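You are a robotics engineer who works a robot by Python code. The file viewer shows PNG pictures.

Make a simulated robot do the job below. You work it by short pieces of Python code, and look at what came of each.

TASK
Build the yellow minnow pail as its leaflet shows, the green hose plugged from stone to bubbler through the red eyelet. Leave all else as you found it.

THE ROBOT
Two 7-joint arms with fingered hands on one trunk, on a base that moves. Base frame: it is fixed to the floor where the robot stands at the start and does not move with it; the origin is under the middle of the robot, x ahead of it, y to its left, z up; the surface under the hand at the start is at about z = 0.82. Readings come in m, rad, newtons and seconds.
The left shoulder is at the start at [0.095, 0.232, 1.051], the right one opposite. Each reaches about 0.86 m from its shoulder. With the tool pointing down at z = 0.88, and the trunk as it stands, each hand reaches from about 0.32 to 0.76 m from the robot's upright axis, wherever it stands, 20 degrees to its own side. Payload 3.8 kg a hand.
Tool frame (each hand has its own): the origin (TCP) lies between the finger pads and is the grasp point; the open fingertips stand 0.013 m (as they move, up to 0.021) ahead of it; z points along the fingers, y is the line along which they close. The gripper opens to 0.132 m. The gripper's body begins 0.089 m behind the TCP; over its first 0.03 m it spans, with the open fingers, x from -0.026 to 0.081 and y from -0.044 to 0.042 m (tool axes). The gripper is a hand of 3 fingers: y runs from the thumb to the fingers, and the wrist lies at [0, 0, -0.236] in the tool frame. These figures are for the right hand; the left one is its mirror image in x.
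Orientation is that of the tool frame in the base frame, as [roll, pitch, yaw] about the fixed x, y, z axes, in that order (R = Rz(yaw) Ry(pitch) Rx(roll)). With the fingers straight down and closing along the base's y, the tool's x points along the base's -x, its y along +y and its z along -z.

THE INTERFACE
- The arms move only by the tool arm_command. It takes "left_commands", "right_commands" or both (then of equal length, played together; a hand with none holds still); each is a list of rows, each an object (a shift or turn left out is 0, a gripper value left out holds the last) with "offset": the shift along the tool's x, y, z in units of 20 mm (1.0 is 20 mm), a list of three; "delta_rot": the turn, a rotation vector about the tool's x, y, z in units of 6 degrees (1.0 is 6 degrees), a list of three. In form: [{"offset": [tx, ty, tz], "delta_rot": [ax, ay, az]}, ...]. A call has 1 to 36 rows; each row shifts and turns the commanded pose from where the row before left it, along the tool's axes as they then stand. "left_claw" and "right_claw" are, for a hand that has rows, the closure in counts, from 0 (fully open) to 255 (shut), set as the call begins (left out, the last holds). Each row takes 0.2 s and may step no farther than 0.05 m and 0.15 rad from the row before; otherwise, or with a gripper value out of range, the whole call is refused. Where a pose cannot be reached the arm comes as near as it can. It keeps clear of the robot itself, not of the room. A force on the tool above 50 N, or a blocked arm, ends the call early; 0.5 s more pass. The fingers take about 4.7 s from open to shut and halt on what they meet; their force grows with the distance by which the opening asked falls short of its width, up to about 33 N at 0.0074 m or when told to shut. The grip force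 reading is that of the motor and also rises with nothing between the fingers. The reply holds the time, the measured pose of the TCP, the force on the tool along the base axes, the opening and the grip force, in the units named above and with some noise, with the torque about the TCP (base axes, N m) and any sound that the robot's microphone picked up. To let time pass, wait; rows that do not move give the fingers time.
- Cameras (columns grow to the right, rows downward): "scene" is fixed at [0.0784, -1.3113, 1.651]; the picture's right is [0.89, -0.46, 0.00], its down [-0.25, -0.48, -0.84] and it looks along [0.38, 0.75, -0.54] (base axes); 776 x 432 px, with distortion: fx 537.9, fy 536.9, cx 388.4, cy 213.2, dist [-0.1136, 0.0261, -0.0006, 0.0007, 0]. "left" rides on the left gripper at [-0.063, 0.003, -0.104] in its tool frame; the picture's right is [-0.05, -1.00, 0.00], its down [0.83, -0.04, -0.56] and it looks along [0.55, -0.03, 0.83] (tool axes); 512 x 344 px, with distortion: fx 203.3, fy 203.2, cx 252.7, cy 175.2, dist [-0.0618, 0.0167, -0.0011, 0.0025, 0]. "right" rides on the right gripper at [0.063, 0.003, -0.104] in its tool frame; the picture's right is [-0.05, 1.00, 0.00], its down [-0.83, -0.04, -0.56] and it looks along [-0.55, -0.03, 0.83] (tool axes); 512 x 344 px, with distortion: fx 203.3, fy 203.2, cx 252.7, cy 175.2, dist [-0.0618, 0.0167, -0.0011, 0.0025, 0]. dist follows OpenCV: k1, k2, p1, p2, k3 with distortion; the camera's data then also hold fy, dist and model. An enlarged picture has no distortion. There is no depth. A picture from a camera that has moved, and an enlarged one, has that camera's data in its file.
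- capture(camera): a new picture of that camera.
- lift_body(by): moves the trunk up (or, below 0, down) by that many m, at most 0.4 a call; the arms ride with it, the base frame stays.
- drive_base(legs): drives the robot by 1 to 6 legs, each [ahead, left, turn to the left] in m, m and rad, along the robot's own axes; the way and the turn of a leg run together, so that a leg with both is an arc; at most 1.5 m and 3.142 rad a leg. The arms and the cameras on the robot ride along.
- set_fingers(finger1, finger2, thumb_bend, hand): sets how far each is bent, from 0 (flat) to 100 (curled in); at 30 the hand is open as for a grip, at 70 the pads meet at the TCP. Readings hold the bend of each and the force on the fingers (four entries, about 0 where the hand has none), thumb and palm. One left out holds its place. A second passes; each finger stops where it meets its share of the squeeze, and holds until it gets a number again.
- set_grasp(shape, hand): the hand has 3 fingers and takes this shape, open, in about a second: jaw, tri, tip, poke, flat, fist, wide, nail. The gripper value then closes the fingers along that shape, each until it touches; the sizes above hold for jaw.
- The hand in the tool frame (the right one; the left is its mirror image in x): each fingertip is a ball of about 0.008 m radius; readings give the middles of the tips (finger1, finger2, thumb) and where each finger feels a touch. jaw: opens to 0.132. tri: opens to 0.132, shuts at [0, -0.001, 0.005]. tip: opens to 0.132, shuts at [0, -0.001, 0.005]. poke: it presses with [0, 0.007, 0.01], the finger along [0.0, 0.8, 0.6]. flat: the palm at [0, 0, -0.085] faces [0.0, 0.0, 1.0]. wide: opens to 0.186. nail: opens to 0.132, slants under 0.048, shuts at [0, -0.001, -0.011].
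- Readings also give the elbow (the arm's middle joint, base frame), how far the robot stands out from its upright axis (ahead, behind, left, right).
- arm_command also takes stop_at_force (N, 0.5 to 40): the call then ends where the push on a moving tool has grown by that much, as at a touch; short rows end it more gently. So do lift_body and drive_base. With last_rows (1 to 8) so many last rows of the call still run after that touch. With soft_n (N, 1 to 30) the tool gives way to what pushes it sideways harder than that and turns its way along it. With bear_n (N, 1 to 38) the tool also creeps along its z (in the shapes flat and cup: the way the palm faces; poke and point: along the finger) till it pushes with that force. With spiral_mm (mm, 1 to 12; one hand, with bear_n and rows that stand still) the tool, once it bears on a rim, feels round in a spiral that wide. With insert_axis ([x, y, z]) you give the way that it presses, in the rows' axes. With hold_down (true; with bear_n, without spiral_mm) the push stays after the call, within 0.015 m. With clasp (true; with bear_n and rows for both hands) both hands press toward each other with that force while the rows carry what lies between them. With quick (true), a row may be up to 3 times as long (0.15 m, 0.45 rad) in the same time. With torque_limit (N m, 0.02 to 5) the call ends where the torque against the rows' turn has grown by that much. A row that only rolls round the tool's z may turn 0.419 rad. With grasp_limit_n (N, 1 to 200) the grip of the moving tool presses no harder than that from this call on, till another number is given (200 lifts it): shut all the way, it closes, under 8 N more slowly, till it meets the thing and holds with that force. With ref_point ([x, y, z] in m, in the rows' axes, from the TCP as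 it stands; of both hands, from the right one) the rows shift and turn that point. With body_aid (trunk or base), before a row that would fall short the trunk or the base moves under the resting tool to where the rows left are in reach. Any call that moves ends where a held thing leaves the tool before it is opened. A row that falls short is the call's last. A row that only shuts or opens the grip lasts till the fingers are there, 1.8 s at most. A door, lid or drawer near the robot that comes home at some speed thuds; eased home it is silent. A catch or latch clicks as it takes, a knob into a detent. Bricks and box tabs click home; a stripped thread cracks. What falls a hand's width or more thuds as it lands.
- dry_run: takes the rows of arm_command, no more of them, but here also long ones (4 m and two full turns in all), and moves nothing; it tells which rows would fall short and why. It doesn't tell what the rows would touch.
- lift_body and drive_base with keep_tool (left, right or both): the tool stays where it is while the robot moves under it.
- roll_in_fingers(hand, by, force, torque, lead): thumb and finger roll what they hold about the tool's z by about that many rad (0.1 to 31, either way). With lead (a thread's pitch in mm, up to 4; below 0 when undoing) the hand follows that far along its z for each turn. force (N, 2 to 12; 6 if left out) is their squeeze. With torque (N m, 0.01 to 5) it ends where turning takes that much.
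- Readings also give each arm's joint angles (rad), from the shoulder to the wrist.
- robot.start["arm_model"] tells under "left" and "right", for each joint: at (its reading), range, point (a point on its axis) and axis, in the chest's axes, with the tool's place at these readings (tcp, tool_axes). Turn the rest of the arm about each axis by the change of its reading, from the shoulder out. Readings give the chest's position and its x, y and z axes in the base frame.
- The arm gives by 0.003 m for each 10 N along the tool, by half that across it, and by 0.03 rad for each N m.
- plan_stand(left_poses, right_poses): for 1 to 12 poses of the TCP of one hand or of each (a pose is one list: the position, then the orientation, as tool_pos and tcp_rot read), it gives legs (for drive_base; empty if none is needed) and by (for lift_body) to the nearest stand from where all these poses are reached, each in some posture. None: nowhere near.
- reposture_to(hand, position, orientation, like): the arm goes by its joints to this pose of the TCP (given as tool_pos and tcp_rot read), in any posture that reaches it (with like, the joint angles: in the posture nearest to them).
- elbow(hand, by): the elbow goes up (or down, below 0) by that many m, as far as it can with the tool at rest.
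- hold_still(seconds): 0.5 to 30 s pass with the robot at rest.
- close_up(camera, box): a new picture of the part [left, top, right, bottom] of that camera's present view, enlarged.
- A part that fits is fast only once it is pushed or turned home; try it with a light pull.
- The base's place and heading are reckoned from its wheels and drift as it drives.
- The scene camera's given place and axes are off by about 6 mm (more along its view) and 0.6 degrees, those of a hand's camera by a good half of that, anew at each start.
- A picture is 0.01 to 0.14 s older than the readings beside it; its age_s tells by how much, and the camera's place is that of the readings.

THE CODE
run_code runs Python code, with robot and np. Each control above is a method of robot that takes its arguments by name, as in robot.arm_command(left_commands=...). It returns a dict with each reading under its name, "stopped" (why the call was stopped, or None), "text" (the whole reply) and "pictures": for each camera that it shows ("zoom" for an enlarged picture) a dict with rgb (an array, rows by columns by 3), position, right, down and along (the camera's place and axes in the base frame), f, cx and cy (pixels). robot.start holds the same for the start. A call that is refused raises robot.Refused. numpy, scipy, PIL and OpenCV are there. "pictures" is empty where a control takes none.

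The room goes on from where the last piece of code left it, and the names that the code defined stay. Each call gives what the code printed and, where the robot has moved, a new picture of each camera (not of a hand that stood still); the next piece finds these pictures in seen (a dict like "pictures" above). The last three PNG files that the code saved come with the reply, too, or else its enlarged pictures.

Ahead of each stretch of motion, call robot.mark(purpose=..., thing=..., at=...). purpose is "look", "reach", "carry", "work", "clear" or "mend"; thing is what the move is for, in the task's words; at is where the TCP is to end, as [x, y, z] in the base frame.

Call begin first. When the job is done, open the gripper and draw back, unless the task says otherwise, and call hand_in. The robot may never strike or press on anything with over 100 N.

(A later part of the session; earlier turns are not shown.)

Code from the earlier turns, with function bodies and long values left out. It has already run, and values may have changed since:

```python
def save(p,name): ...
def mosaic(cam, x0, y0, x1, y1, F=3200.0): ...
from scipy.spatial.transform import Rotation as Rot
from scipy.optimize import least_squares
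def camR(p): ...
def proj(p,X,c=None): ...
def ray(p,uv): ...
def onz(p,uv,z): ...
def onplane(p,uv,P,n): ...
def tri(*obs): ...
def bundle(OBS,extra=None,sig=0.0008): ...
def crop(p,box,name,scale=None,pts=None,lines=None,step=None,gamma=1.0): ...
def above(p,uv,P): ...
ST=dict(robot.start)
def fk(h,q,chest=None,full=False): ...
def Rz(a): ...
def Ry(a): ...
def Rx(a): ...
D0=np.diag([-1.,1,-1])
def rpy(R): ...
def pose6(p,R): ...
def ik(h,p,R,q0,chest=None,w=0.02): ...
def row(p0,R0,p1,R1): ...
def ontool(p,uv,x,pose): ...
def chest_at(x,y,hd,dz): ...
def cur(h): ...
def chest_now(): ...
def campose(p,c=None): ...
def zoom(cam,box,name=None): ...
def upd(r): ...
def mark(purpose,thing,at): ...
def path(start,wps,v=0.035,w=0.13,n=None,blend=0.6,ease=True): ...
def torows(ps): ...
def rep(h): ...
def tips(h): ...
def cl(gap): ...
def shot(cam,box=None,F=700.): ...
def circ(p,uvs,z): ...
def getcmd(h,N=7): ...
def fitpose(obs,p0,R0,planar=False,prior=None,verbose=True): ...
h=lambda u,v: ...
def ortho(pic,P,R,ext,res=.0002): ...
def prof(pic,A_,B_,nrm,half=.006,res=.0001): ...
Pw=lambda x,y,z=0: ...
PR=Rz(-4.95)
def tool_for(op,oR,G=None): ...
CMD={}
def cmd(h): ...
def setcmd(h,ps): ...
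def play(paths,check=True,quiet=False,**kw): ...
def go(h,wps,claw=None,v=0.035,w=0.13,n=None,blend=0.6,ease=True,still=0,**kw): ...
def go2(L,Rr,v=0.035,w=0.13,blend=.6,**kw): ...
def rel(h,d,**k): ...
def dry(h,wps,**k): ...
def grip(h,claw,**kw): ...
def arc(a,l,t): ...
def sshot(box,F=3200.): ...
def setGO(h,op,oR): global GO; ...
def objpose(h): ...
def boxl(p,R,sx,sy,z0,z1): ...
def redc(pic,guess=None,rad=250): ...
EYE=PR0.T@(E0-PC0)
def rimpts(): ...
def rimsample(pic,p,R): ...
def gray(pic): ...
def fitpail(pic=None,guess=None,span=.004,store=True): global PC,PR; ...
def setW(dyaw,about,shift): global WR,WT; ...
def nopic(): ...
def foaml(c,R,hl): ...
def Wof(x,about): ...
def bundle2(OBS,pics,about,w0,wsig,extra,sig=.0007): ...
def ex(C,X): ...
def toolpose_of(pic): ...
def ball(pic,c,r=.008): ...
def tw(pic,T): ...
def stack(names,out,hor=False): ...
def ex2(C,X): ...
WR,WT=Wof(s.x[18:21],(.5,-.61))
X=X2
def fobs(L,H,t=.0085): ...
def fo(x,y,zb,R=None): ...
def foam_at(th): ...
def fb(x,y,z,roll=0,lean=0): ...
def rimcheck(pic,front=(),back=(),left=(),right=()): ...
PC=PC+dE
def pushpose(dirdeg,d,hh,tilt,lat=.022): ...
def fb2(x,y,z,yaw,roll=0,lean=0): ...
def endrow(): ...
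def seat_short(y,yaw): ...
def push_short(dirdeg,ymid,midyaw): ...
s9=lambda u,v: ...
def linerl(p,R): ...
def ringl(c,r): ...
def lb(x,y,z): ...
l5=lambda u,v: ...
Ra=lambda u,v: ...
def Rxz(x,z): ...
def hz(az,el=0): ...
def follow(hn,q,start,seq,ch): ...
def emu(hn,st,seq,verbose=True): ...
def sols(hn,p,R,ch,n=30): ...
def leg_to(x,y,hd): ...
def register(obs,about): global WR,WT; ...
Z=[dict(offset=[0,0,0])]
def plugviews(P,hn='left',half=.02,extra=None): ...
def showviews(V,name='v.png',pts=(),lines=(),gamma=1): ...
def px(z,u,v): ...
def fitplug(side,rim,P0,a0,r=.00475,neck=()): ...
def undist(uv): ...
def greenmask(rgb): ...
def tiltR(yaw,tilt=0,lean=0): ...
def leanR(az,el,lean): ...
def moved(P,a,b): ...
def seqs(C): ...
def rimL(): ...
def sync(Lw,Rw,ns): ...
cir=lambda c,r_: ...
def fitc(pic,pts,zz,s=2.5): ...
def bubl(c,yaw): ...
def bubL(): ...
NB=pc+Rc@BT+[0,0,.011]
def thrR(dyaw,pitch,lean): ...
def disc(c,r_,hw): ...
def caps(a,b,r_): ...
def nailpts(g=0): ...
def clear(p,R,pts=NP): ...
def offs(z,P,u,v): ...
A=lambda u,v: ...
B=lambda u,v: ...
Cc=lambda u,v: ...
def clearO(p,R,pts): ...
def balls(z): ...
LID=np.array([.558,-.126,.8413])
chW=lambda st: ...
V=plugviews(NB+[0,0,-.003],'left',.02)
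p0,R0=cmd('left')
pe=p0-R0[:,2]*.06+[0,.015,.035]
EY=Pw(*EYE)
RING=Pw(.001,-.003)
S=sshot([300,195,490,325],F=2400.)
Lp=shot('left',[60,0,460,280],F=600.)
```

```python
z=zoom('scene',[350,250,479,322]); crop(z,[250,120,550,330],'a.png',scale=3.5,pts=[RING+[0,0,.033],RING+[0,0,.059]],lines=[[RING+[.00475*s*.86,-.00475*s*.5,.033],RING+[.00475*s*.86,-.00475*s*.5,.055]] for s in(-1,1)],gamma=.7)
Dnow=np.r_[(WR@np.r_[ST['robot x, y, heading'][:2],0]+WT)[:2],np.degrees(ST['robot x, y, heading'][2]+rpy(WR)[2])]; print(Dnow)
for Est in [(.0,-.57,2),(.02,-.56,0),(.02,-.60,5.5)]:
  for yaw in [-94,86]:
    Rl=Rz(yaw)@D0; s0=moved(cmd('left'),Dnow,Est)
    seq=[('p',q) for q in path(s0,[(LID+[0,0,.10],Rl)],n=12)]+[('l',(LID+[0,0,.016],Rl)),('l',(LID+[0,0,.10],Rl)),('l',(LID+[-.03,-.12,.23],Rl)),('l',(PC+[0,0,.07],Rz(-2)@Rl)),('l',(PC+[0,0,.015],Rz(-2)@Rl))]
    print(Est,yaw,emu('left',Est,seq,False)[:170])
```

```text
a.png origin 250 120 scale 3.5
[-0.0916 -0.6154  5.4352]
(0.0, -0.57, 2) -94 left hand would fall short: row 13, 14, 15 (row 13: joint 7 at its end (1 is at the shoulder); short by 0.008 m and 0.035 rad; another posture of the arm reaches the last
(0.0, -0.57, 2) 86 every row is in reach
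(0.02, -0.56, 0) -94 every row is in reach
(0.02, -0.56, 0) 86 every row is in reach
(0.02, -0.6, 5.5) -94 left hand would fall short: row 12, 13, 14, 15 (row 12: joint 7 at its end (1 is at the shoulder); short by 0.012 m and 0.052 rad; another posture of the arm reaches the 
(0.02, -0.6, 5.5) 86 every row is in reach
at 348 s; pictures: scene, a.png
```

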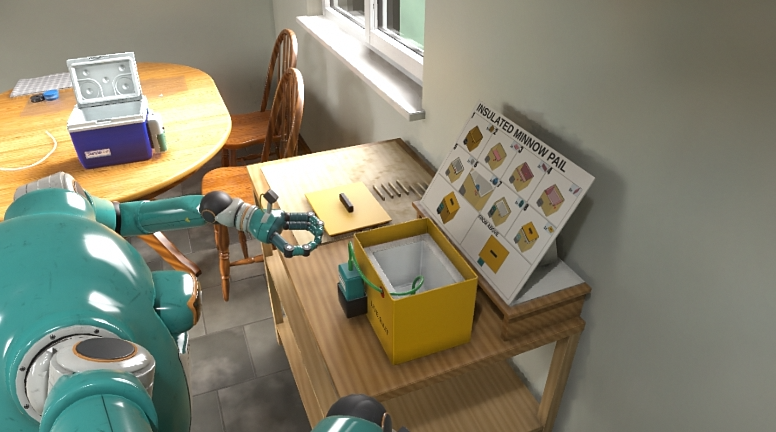

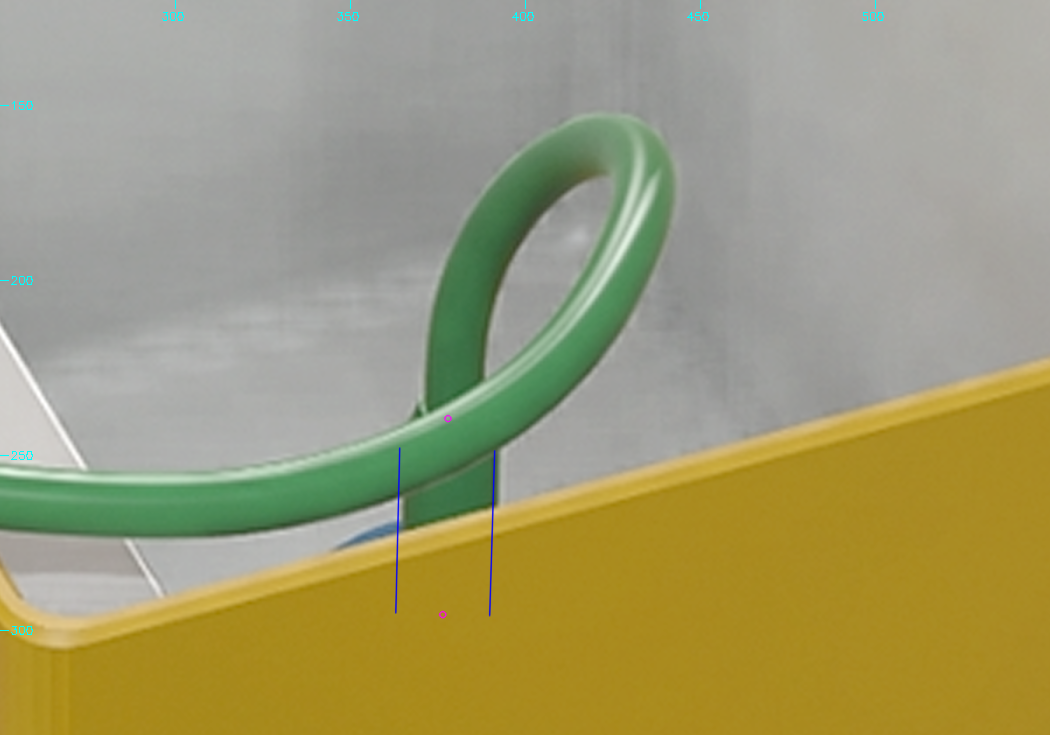

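```python
Est=(.02,-.58,3); Rl=Rz(86)@D0
hov=(LID+[0,0,.075],Rl); hD=moved(hov,Est,Dnow); print(hD[0])
Lw=[((.37,-.33,1.0),leanR(200,30,-5)),hD]
dry('left',Lw,v=.03,w=.14)
mark('reach','lid',LID+[0,0,.017])
r=upd(robot.set_grasp(shape='jaw',hand='left'))
r=go('left',Lw,v=.03,w=.135,claw=cl(.04))
r=upd(robot.drive_base(legs=[leg_to(*Est)])); CMD.clear(); print(ST['robot x, y, heading']); rep('left')
Lp=shot('left',F=500.); crop(Lp,[0,0,Lp['rgb'].shape[1],Lp['rgb'].shape[0]],'b.png',lines=rimL(),pts=[X[k] for k in ['lFL','lFR','lBR','lBL','tFR']],gamma=.8)
```

```text
[ 0.4266 -0.139   0.9163]
21 rows: every row is in reach
left t 353.5 p [ 0.4267 -0.1389  0.9173] x [-0.028 -1.     0.006] z [ 0.    -0.006 -1.   ] F [-0.3, -0.5, 0.5] T [0.0, 0.03, 0.02] gap 0.0406 gf 0.0 ff [0.0, 0.0, 0.1, 0.0, 0.0, 0.0] 
   q [1.164, 1.009, -0.616, 1.073, -1.923, 1.738, 0.065] bend [58.0, 58.0, 58.0] tips [[-0.0128, 0.0274, 0.0052], [0.0118, 0.027, 0.0048], [0.0, -0.0286, 0.0039]]
  > left joints allow a turn about the tool's z of: [2.967, -3.142]
[0.0194, -0.5801, 0.057]
left t 355.3 p [ 0.5576 -0.1263  0.9184] x [-0.071 -0.997  0.001] z [ 0.006 -0.001 -1.   ] F [-1.2, -0.2, -1.2] T [0.01, 0.0, 0.01] gap 0.0406 gf 0.1 ff [0.0, 0.0, 0.0, 0.0, 0.0, 0.0] 
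   q [1.162, 1.011, -0.616, 1.079, -1.923, 1.737, 0.066] bend [58.0, 58.0, 58.0] tips [[-0.0128, 0.0274, 0.0052], [0.0118, 0.027, 0.0048], [0.0, -0.0286, 0.0039]]
b.png origin 0 0 scale 0.9723261032161555
at 355 s; pictures: scene, right, left, b.png
```

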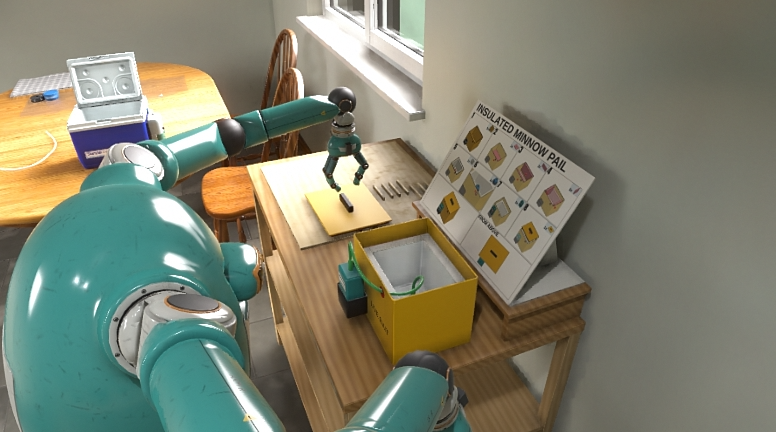

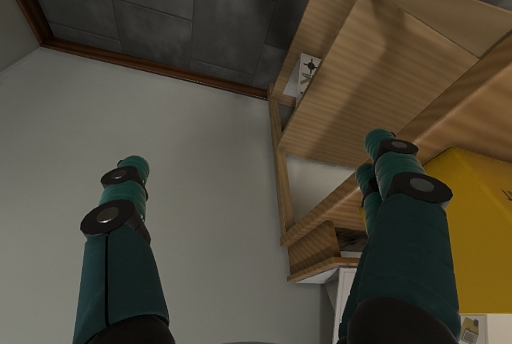

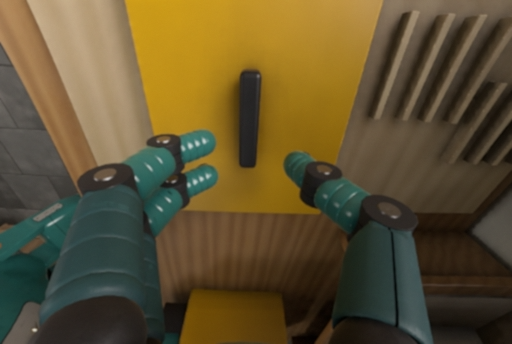

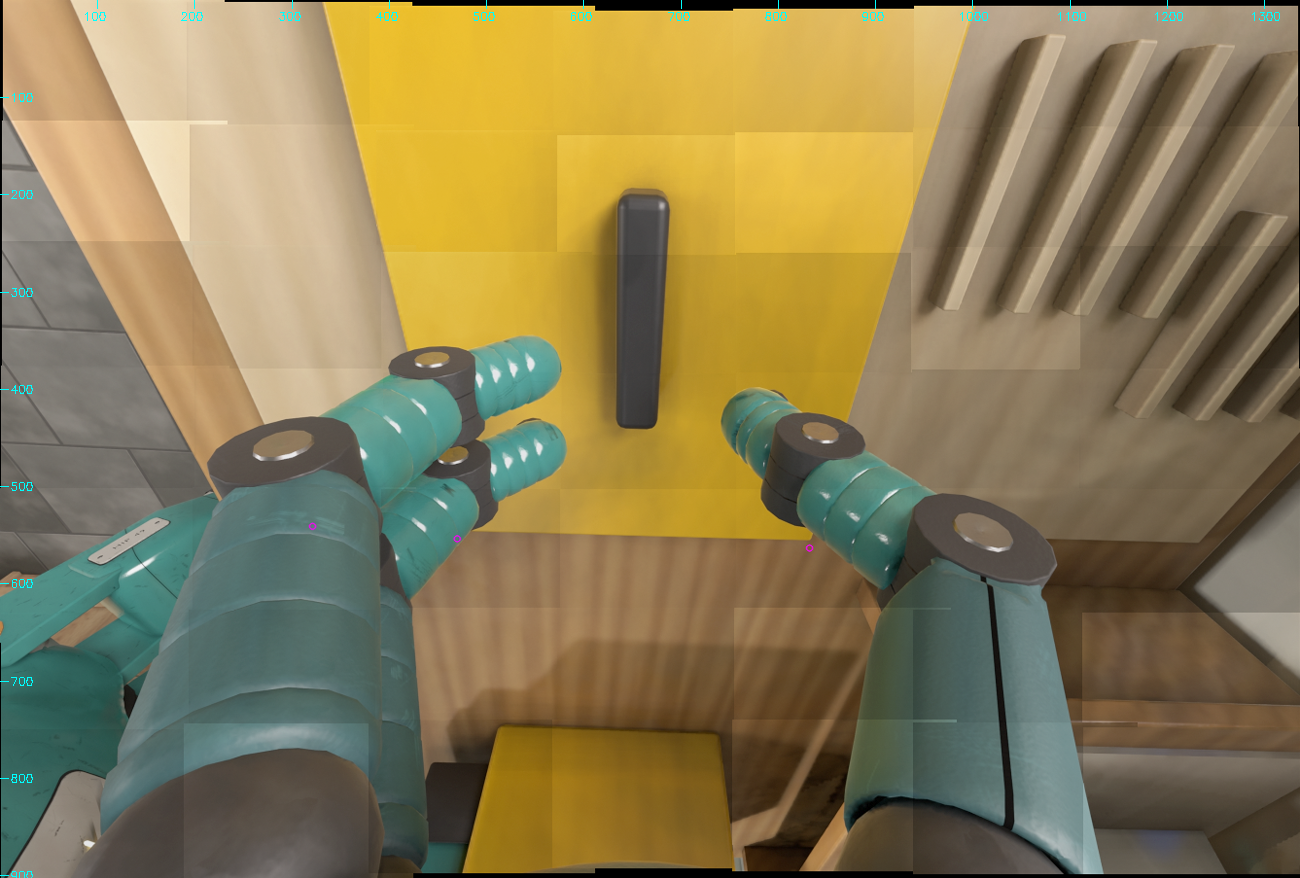

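```python
k=0.9723261032161555
LID=np.r_[np.mean([X[n][:2] for n in ['lFL','lFR','lBR','lBL']],0),.8413]
f=lambda u,v,z=.8413: (onz(Lp,np.array((u,v))/k,z)-LID)@Rz(-3.9)
for nm,uv in [('front',(326,10)),('front',(403,330)),('back',(968,25)),('back',(848,410)),('right',(480,531)),('right',(800,540)),('hL',(644,188))]: print(nm,f(*uv).round(4))
print('hR',f(636,429,.862).round(4))
register([(Lp,np.array((812,541))/k,X['lBR']),(Lp,np.array((497,726))/k,Pw(-.088,.113,-.175)),(Lp,np.array((721,734))/k,Pw(.088,.113,-.175)),(Lp,np.array((644,188))/k,LID+Rz(-3.9)@[0,.039,.002])],LID[:2])
pc,Rc=cur('left'); T=tips('left'); V=plugviews(pc,'left',.05); showviews(V[:1],'v.png',lines=balls(V[0]))
```

```text
front [-0.0908  0.0843  0.    ]
front [-0.0908 -0.0069  0.    ]
back [0.0874 0.0894 0.    ]
back [ 0.0872 -0.0339  0.    ]
right [-0.0767 -0.1093  0.    ]
right [ 0.0832 -0.109   0.    ]
hL [-0.0017  0.0448  0.    ]
hR [-0.0015 -0.0344  0.0207]
register [ 0.0006 -0.0052 -0.004 ] [1.  0.8 0.9 1. ]
at 355 s; pictures: v.png
```

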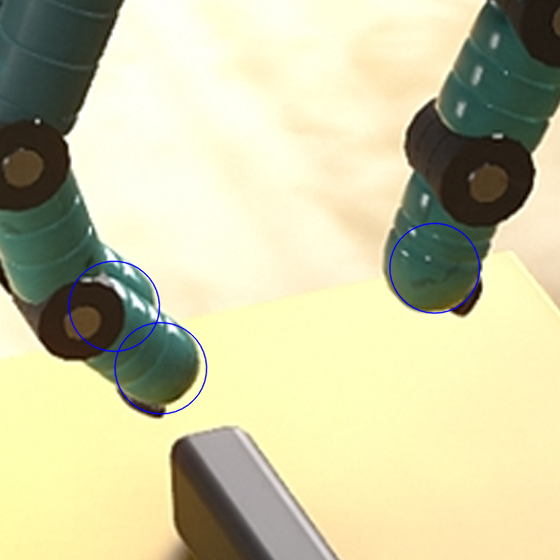

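```python
Rl=Rz(86.1)@D0
r=go('left',[(LID+[0,0,.0175],Rl)],v=.014,claw=cl(.034),quiet=True)
grip('left',255,grasp_limit_n=20)
Lp=shot('left',[0,0,512,300],F=500.)
def lidL(c,R): return boxl(c,R,.0895,.115,-.003,0)
crop(Lp,[0,0,Lp['rgb'].shape[1],Lp['rgb'].shape[0]],'b.png',lines=lidL(LID,Rz(-3.9))[1:2],gamma=.8)
S=sshot([295,170,400,240],F=3200.); crop(S,[0,0,S['rgb'].shape[1],S['rgb'].shape[0]],'a.png',gamma=.8)
```

```text
left t 358.6 p [ 0.559  -0.1258  0.8591] x [-0.068 -0.998  0.003] z [ 0.002 -0.003 -1.   ] F [-1.1, 0.2, 0.0] T [-0.02, 0.01, 0.02] gap 0.0126 gf 19.7 ff [8.9, 9.2, 0.1, 0.0, 18.1, 0.1] 
   q [1.096, 0.969, -0.644, 1.021, -1.948, 1.625, 0.038] bend [67.0, 67.0, 66.0] tips [[-0.0121, 0.0129, 0.0044], [0.0124, 0.0128, 0.0051], [0.0, -0.0135, 0.0031]]
  > left_touch: [[-0.0119, 0.0077, 0.0053], [0.0116, 0.0081, 0.006], [0.0001, -0.0083, 0.004]]
  > left joints allow a turn about the tool's z of: [2.967, -3.316]
b.png origin 0 0 scale 0.9723261032161555
a.png origin 0 0 scale 1.2515644555694618
at 359 s; pictures: scene, left, b.png, a.png
```

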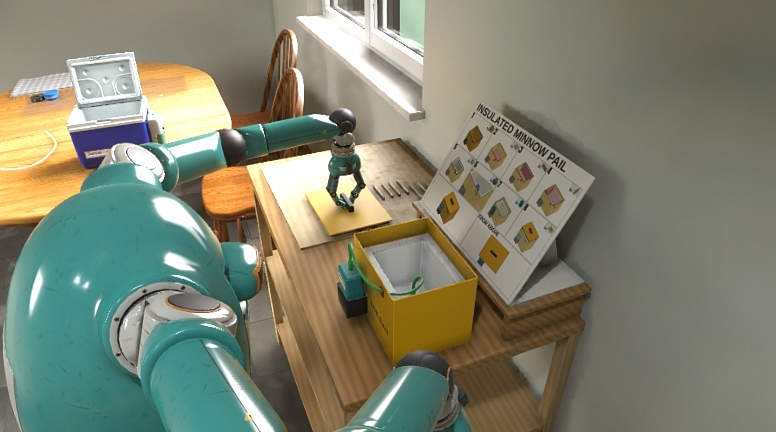

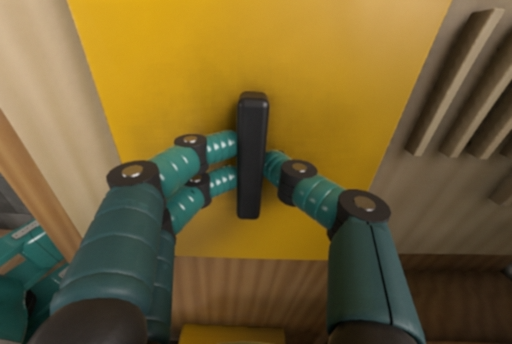

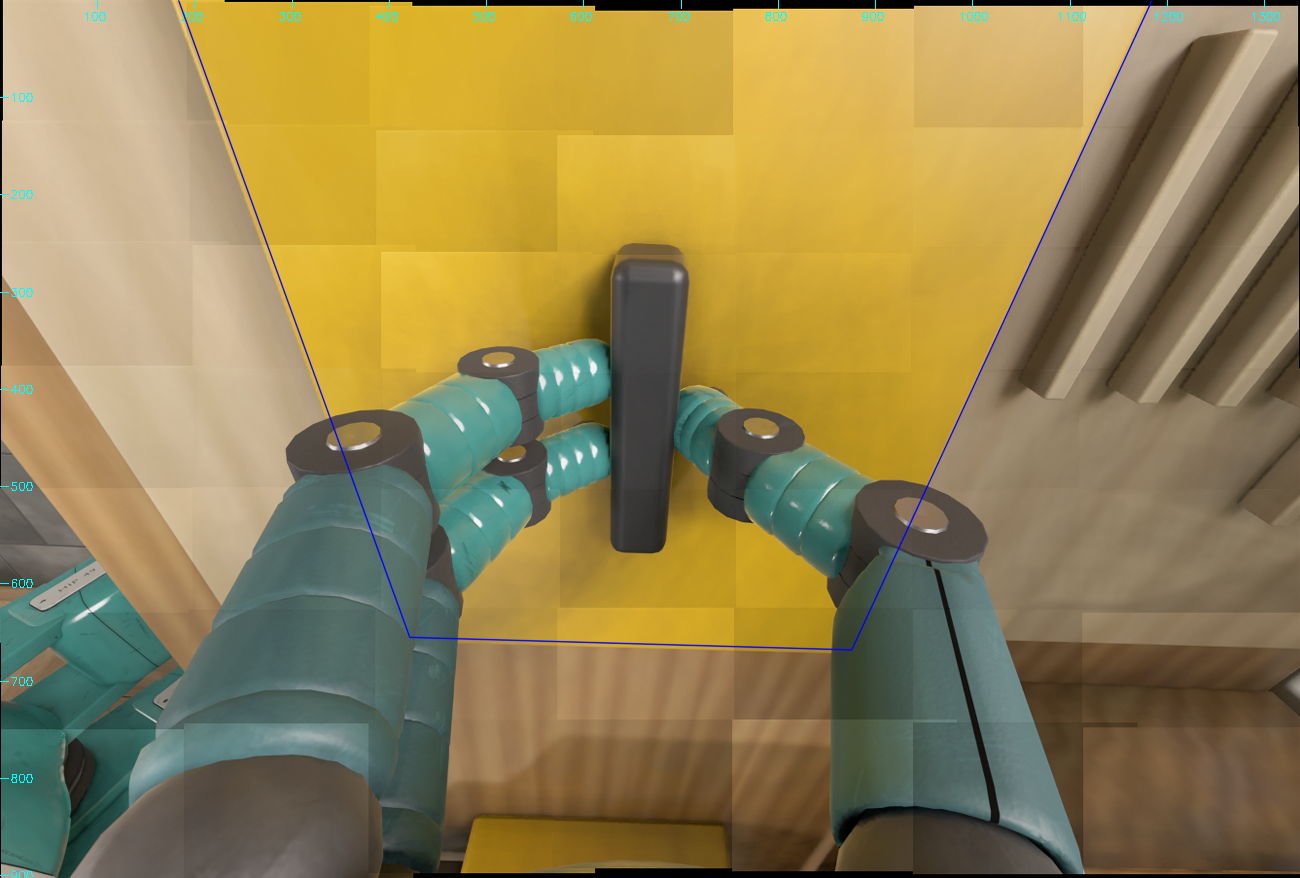

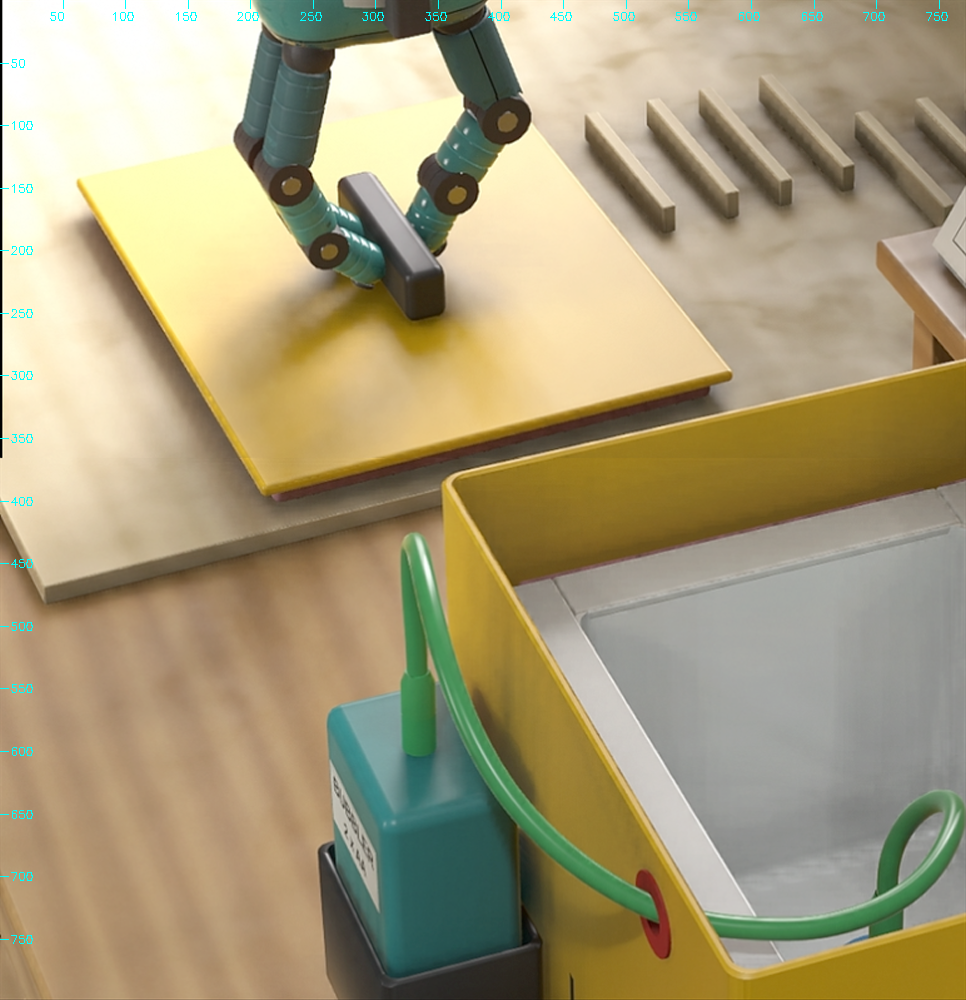

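```python
pc,Rc=cur('left'); LT=Rc.T@(LID-pc); LR=Rc.T@Rz(-3.9)
Rt=PR@LR.T; tl=lambda x,y,z: Pw(x,y,z+.003)-Rt@LT
mark('carry','lid',tl(0,0,0))
p0,R0=cmd('left')
r=go('left',[(p0+[0,0,.06],R0),((.542,-.26,1.055),Rt),(tl(0,.17,.042),Rt),(tl(0,.05,.021),Rt)],v=.024,still=1)
pc,Rc=cur('left'); Lc,LRw=pc+Rc@LT,Rc@LR
Lp=shot('left',[150,200,350,310],F=1100.); crop(Lp,[0,0,Lp['rgb'].shape[1],Lp['rgb'].shape[0]],'b.png',pts=[Lc+LRw@[x,-.115,0] for x in(-.06,0,.06)]+[Pw(x,-.113) for x in (-.06,0,.06)],gamma=.8)
S=sshot([340,185,490,315],F=3200.); crop(S,[0,0,S['rgb'].shape[1],S['rgb'].shape[0]],'a.png',pts=[Lc+LRw@[x*.0895,y*.115,0] for x in(-1,1) for y in (-1,1)]+list(rimL()[0]),gamma=.8)
```

```text
left t 363.7 p [ 0.5162 -0.5286  1.0363] x [-0.106 -0.994  0.002] z [-0.001 -0.002 -1.   ] F [-0.8, 0.6, -1.5] T [-0.03, 0.03, 0.0] gap 0.0125 gf 20.1 ff [8.8, 9.4, 0.1, 0.1, 18.2, 0.1] 
   q [1.756, 0.604, -1.122, 1.377, -1.522, 1.744, 0.993] bend [67.0, 67.0, 66.0] tips [[-0.0121, 0.0129, 0.0044], [0.0124, 0.0128, 0.0051], [0.0, -0.0135, 0.0031]]
  > left_touch: [[-0.0125, 0.0083, 0.0051], [0.0105, 0.0077, 0.0048], [0.0, -0.0074, 0.0042]]
  > left joints allow a turn about the tool's z of: [3.84, -1.92]
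b.png origin 0 0 scale 0.9811320754716981
a.png origin 0 0 scale 0.8431703204047217
at 364 s; pictures: scene, left, b.png, a.png
```

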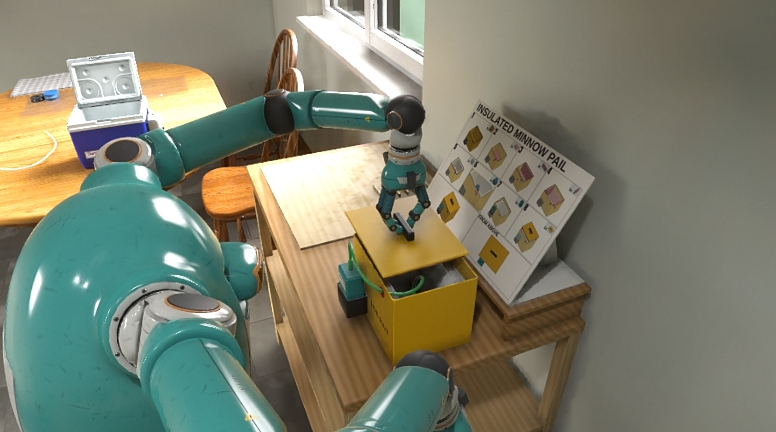

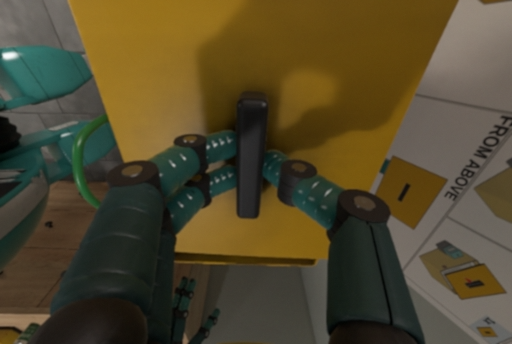

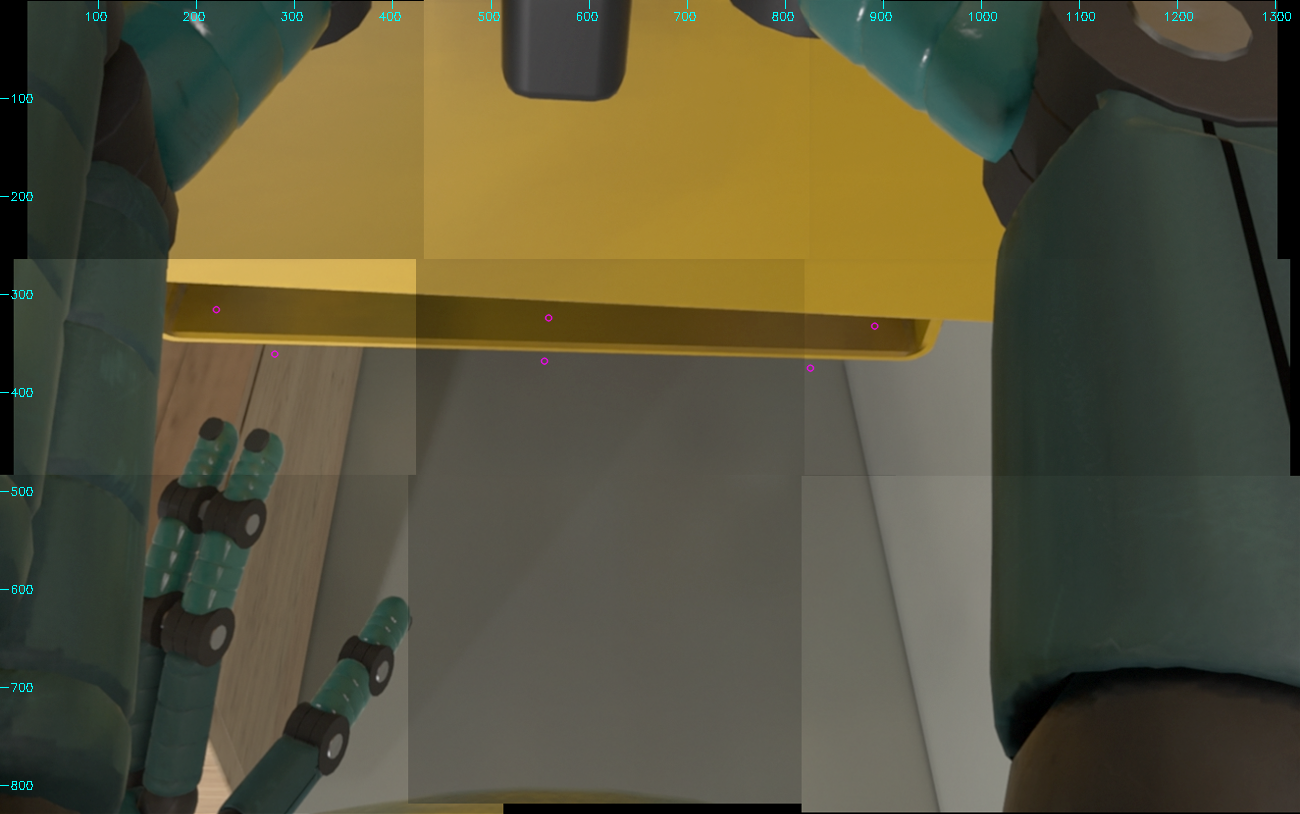

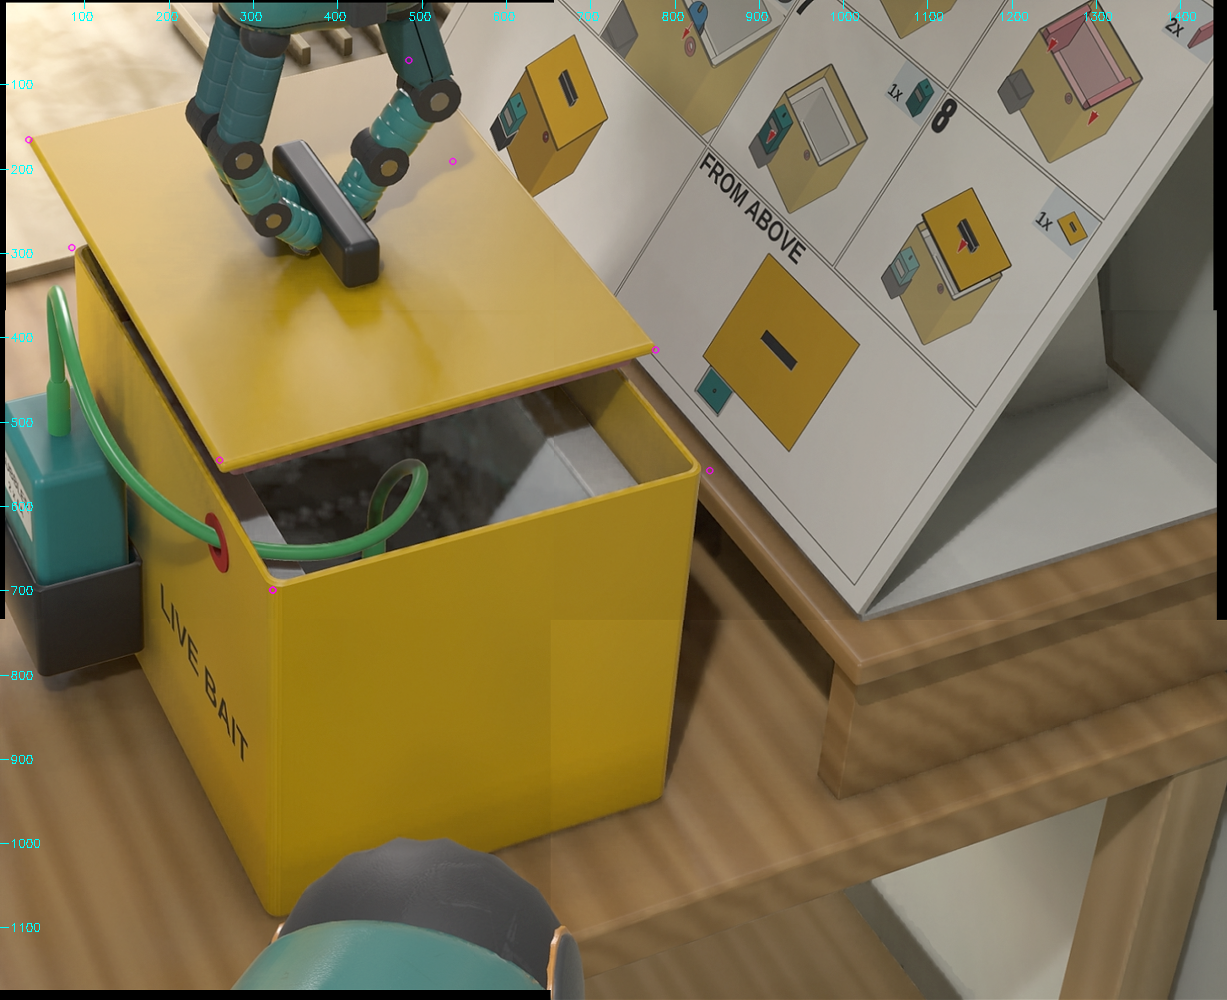

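```python
from scipy.ndimage import map_coordinates, gaussian_filter
def edgepts(pic,A_,B_,n=14,w=14,t0=.05,t1=.95,ch='any'):
    im=pic.setdefault('fl',gaussian_filter(pic['rgb'].astype(float),(.8,.8,0))); out=[]
    a_,b_=proj(pic,A_),proj(pic,B_); d=(b_-a_)/np.linalg.norm(b_-a_); nn=np.array([-d[1],d[0]]); s=np.arange(-w,w+.01,.25)
    for t in np.linspace(t0,t1,n):
        c=proj(pic,A_+(B_-A_)*t)
        if not(w+8<c[0]<im.shape[1]-w-8 and w+8<c[1]<im.shape[0]-w-8): continue
        pr=np.mean([[map_coordinates(im[...,k_],[(c+d*j)[1]+s*nn[1],(c+d*j)[0]+s*nn[0]],order=1) for k_ in range(3)] for j in(-2,0,2)],0)
        g=np.linalg.norm(np.gradient(pr,axis=1),axis=0); out.append(c+s[np.argmax(g)]*nn)
    return out
def lidfit(Lp,S,Lc,LRw,rimvis=True,w=(26,9)):
    hx,hy=.0895,.115
    E=[(Lp,(-hx,.08,-.0004),(-hx,.01,-.0004)),(Lp,(hx,.08,-.0004),(hx,-.03,-.0004)),(Lp,(-.065,-hy,-.0004),(.075,-hy,-.0004)),
       (S,(-hx,hy,-.0004),(-.025,hy,-.0004)),(S,(hx,.04,-.0004),(hx,-hy,-.0004)),(S,(-hx,hy,-.0026),(-hx,-hy,-.0026)),(S,(-hx,-hy,-.0026),(hx,-hy,-.0026))]
    obs=[(p,np.array(a_),np.array(b_),edgepts(p,Lc+LRw@a_,Lc+LRw@b_,w=w[0] if p is Lp else w[1])) for p,a_,b_ in E]
    rim=[(Lp,Pw(-.07,-.113,-.0004),Pw(.07,-.113,-.0004))] if rimvis else []
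    robs=[(p,a_,b_,RIMPX) for p,a_,b_ in rim]
    def dist(p,A_,B_,uv,x):
        o,d=ray(p,uv)
        if p is Lp: d=Rot.from_rotvec(x[6:9]).apply(d); o=o+x[9:12]
        n=np.cross(d,B_-A_); return (A_-o)@n/np.linalg.norm(n)*1e3
    def res(x):
        c=Lc+x[:3]; R=Rot.from_rotvec(x[3:6]).as_matrix()@LRw; sc_=np.array([1+x[12],1+x[13],1])
        r_=[dist(p,c+R@(a_*sc_),c+R@(b_*sc_),uv,x)/.4 for p,a_,b_,U_ in obs for uv in U_]+[dist(p,a_,b_,uv,x)/.2 for p,a_,b_,U_ in robs for uv in U_]
        return np.r_[r_,x[6:9]/.007,x[9:12]/.0015,(x[:3]-x[9:12])/.001,x[12:]/.005]
    s=least_squares(res,np.zeros(14),loss='soft_l1',x_scale=.001); x=s.x; c=Lc+x[:3]; R=Rot.from_rotvec(x[3:6]).as_matrix()@LRw
    print('lid rel pail',((c-PC)@PR).round(4),'rpy',np.degrees(rpy(PR.T@R)).round(2),'cam',x[6:12].round(4),'size',(np.array([179,230])*(1+x[12:])).round(1),'med res',np.median(abs(s.fun)).round(2))
    i=0
    for p,a_,b_,U_ in obs: print('  ',(s.fun[i:i+len(U_)]*.4).round(1)); i+=len(U_)
    return c,R,obs
Lr=Lp; Lp=shot('left',[40,0,480,300],F=700.)
kk=0.9811320754716981
RIMPX=[(np.array(uv)/kk-[Lr['cx'],Lr['cy']])/Lr['f']*Lp['f']+[Lp['cx'],Lp['cy']] for uv in [(200,342.5),(400,347.5),(600,353),(800,358),(890,360.5)]]
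c,R,obs=lidfit(Lp,S,Lc,LRw); print(((Lc-PC)@PR).round(4))
print('BR outer side',((onz(Lr,np.array((937,349))/kk,.9965)-PC)@PR).round(4))
```

```text
lid rel pail [0.0008 0.0509 0.0231] rpy [ 1.23 -1.36 -0.  ] cam [-0.0008  0.0014 -0.0022  0.0002  0.      0.0016] size [179.6 230.4] med res 0.14
   [ 0.   0.   0.   0.   0.1 -0.9  0.   0.   0.   0.   0.   0.1  0.1]
   [-0.  -0.  -0.  -0.  -0.  -0.1 -0.  -0.  -0.  -0.   0.1 -0.   0.   0. ]
   [ 0.   0.1  0.1  0.  -0.   0.1  0.  -0.  -8.2  0.1  0.  -0.   0.  -0.1]
   [ 0.1 -0.   0.1 -0.   0.   0.   0.1  0.  -0.2 -0.1 -0.1 -0.1  0.4 -0.1]
   [ 0.1  0.   0.5 -0.1  0.1 -0.  -0.   0.   0.   0.1 -0.2 -0.1  0.  -0.1]
   [-0.1 -0.  -0.1 -0.1 -0.1 -0.1 -0.  -0.   0.   0.1  0.1  0.   0.1  0.1]
   [ 0.1  0.   0.1  0.1  0.2  0.1  0.2  0.3 -1.8 -1.9 -1.9 -1.8  0.3  0.3]
[0.0004 0.0507 0.022 ]
BR outer side [ 0.0871 -0.1047 -0.    ]
at 364 s; pictures: 1901_zoom.png, 1902_zoom.png, 1903_zoom.png
```

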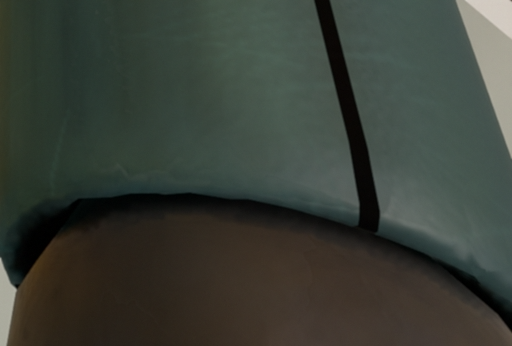

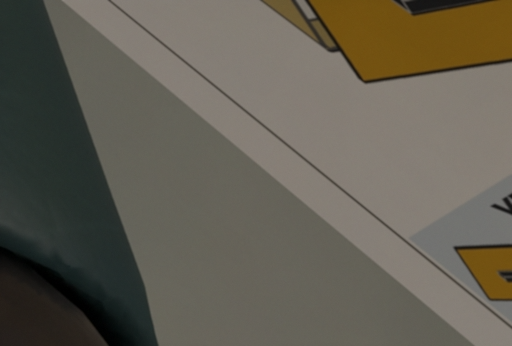

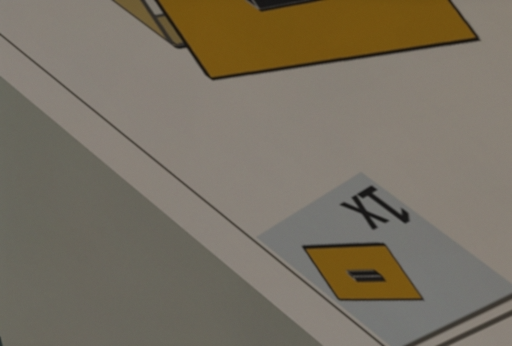

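```python
p0,R0=cmd('left'); pc,Rc=cur('left')
LT=Rc.T@(c-pc); LR=Rc.T@R
LTc=R0.T@(c-p0); LRc=R0.T@R; print(LT,LTc)
Rt=PR@LRc.T
r=go('left',[(Pw(0,0,.0168)-Rt@(LT+LTc)/2,Rt)],v=.012,still=1)
pc,Rc=cur('left'); Lc,LRw=pc+Rc@LT,Rc@LR; print(((Lc-PC)@PR).round(4))
Lp=shot('left',[40,0,480,300],F=700.); S=sshot([340,195,490,315],F=3200.)
c,R,obs=lidfit(Lp,S,Lc,LRw,rimvis=False,w=(16,6))
crop(S,[0,0,900,S['rgb'].shape[0]],'a.png',gamma=.8)
```

```text
[0.0001 0.0008 0.0167] [-0.0006  0.0004  0.0187]
left t 365.4 p [ 0.5107 -0.579   1.0297] x [-0.107 -0.994  0.022] z [-0.02 -0.02 -1.  ] F [0.0, -0.1, -1.2] T [0.03, 0.01, 0.02] gap 0.0126 gf 19.9 ff [8.3, 10.1, 0.0, 0.0, 18.5, 0.0] 
   q [1.785, 0.478, -1.133, 1.278, -1.518, 1.728, 1.023] bend [67.0, 67.0, 66.0] tips [[-0.0121, 0.0129, 0.0044], [0.0124, 0.0128, 0.0051], [0.0, -0.0135, 0.0031]]
  > left_touch: [[-0.0121, 0.0084, 0.0049], [0.0115, 0.0078, 0.0048], [0.0, -0.0081, 0.0034]]
  > left joints allow a turn about the tool's z of: [4.014, -1.92]
[ 0.0003 -0.0001  0.0165]
lid rel pail [ 0.0007 -0.0005  0.0169] rpy [ 0.   -0.42  0.6 ] cam [ 0.0021  0.0015  0.0007  0.     -0.0003  0.0014] size [179.4 231.4] med res 0.15
   [ 0.1  0.1  0.1  0.   0.1  0.   0.   0.   0.  -0.1 -0.1 -0.1 -0.1]
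   [-0.1 -0.1 -0.1 -0.1 -0.1 -0.1  0.5  0.4 -0.1 -0.1 -0.  -0.  -0.   0. ]
   [-0.1  0.  -0.   0.1 -0.  -0.   0.  -0.   0.  -0.1  0.1 -0.   0.1 -0. ]
   [ 0.1  0.1 -0.  -0.   0.  -0.1 -0.1 -0.2 -0.1 -0.2 -0.1  0.3  0.3  0.3]
   [ 0.1  0.1  0.   0.   0.1 -0.1 -0.  -0.  -0.1  0.   0.   0.   0.1  0. ]
   [-0.  -0.  -0.1 -0.  -0.   0.  -0.1  0.  -0.  -0.   0.  -0.   0.   0. ]
   [ 0.2  0.2  0.   0.  -0.  -0.1 -0.2 -0.1 -0.2  1.9 -0.3 -0.3 -0.3  1.6]
a.png origin 0 0 scale 1.2360939431396787
at 365 s; pictures: scene, left, a.png
```

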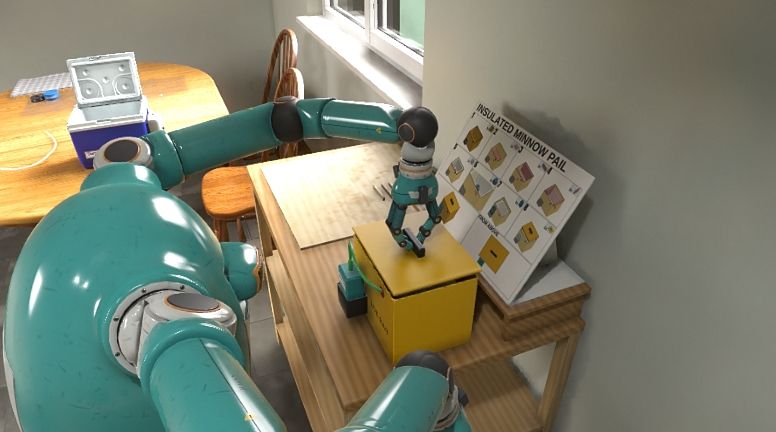

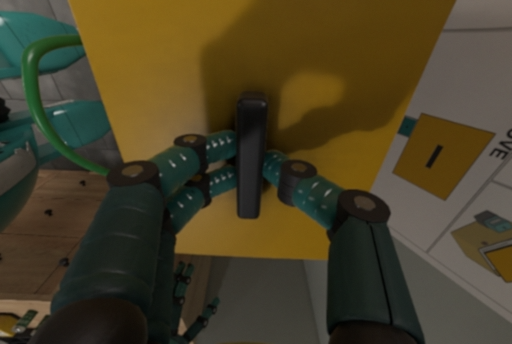

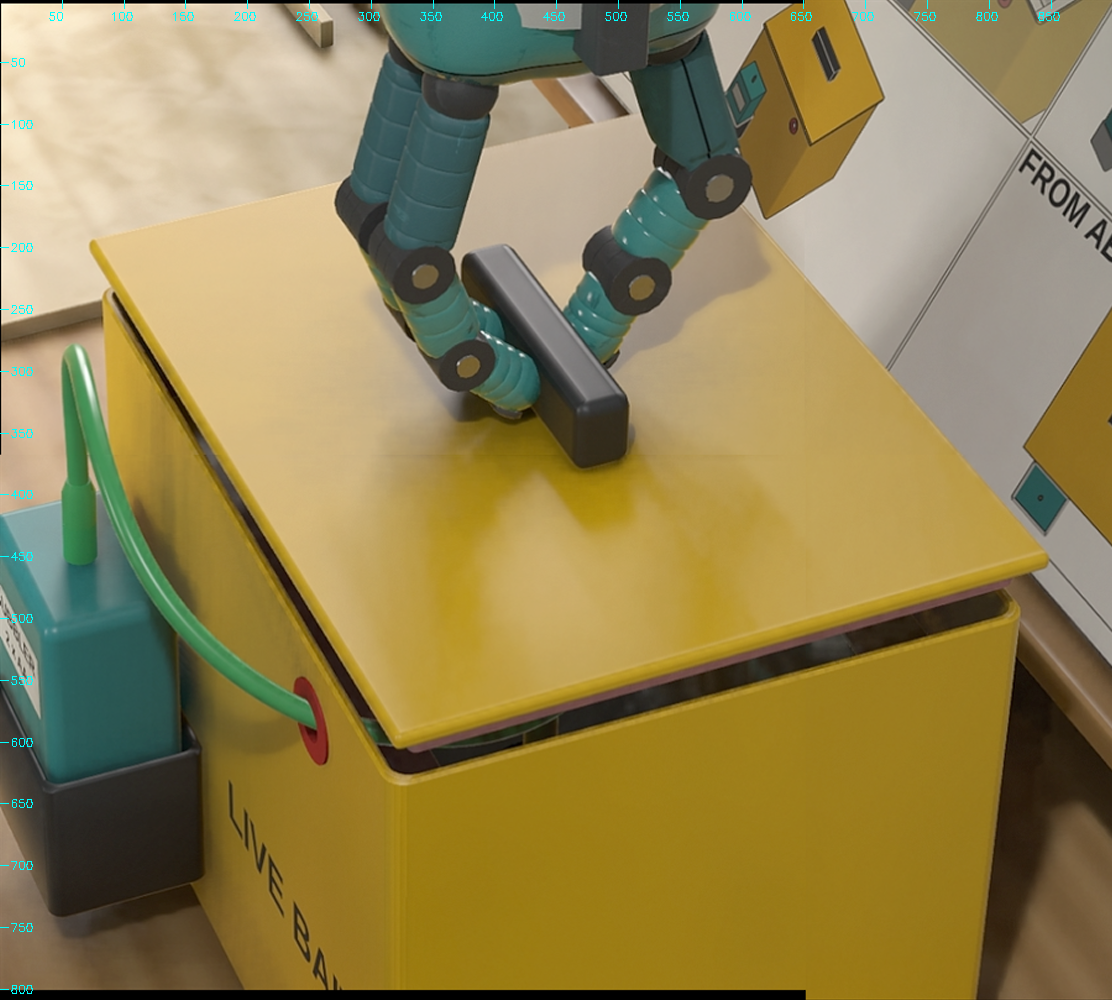

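```python
p0,R0=cmd('left'); d=PR@[-.0006,.0003,0]; R1=Rz(-.3)@R0
r=go('left',[(p0+d+[0,0,-.002],R1),(p0+d+[0,0,-.017],R1)],v=.002,ease=False,blend=0,stop_at_force=2.5)
pc,Rc=cur('left'); Lc,LRw=pc+Rc@LT,Rc@LR; print(((Lc-PC)@PR).round(4))
Lp=shot('left',[40,0,480,300],F=700.); S=sshot([340,195,490,315],F=3200.)
c,R,obs=lidfit(Lp,S,Lc,LRw,rimvis=False,w=(16,6))
crop(S,[0,0,900,S['rgb'].shape[0]],'a.png',gamma=.8)
```

```text
left t 367.8 p [ 0.5108 -0.5779  1.0169] x [-0.107 -0.994  0.022] z [-0.02 -0.02 -1.  ] F [-0.3, -0.4, 1.1] T [0.02, 0.03, -0.01] gap 0.0126 gf 19.6 ff [8.4, 10.4, 0.0, 0.1, 18.9, 0.0] 
   q [1.765, 0.478, -1.143, 1.29, -1.532, 1.709, 1.025] bend [67.0, 67.0, 66.0] tips [[-0.0121, 0.0129, 0.0044], [0.0124, 0.0128, 0.0051], [0.0, -0.0135, 0.0031]]
STOPPED: stopped in row 9 (left hand): the force on the tool changed by as much as was asked; the commanded pose now lies on the row's line, as far along as the tool got
  > left_touch: [[-0.0116, 0.0084, 0.0052], [0.011, 0.0077, 0.0049], [-0.0001, -0.0079, 0.0038]]
  > left joints allow a turn about the tool's z of: [4.014, -1.92]
  > stopped in row 9 (left hand): the force on the tool changed by as much as was asked; the commanded pose now lies on the row's line, as far along as the tool got
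[0.0003 0.001  0.0037]
lid rel pail [0.0015 0.0015 0.0032] rpy [0.22 0.47 0.06] cam [ 0.0008  0.0079 -0.0046  0.0014 -0.0012 -0.0031] size [179.  229.6] med res 0.31
   [ 0.2  0.1  0.1  0.1  0.  -0.  -0.  -0.1 -0.1 -0.1 -0.2 -0.2 -0.2]
   [-0.2 -0.1 -0.1 -0.3 -0.3  0.1 -0.1 -0.1 -0.   0.   0.5  0.6  0.6  0.3]
   [ 0.3  0.1  0.2  0.1  0.1  0.   0.  -0.  -0.   0.  -0.1 -0.  -0.2 -0.1]
   [-0.2 -0.6 -0.4  0.1  0.1  0.   0.2  0.1  0.1  0.2  0.2 -0.2 -0.3  0.3]
   [-0.3 -0.2 -0.2 -0.1 -0.1 -0.1 -0.   0.1  0.1  0.1  0.   0.   0.1  0.1]
   [-2.   0.7  0.7  0.7 -0.1  0.6 -0.  -0.1 -0.  -0.1 -0.1 -0.   0.  -0.1]
   [ 0.3  0.4  0.4 -0.3 -0.3 -0.2 -0.2 -0.1 -0.1 -0.1 -0.1 -0.1 -0.   0.9]
a.png origin 0 0 scale 1.2360939431396787
at 368 s; pictures: scene, left, a.png
```

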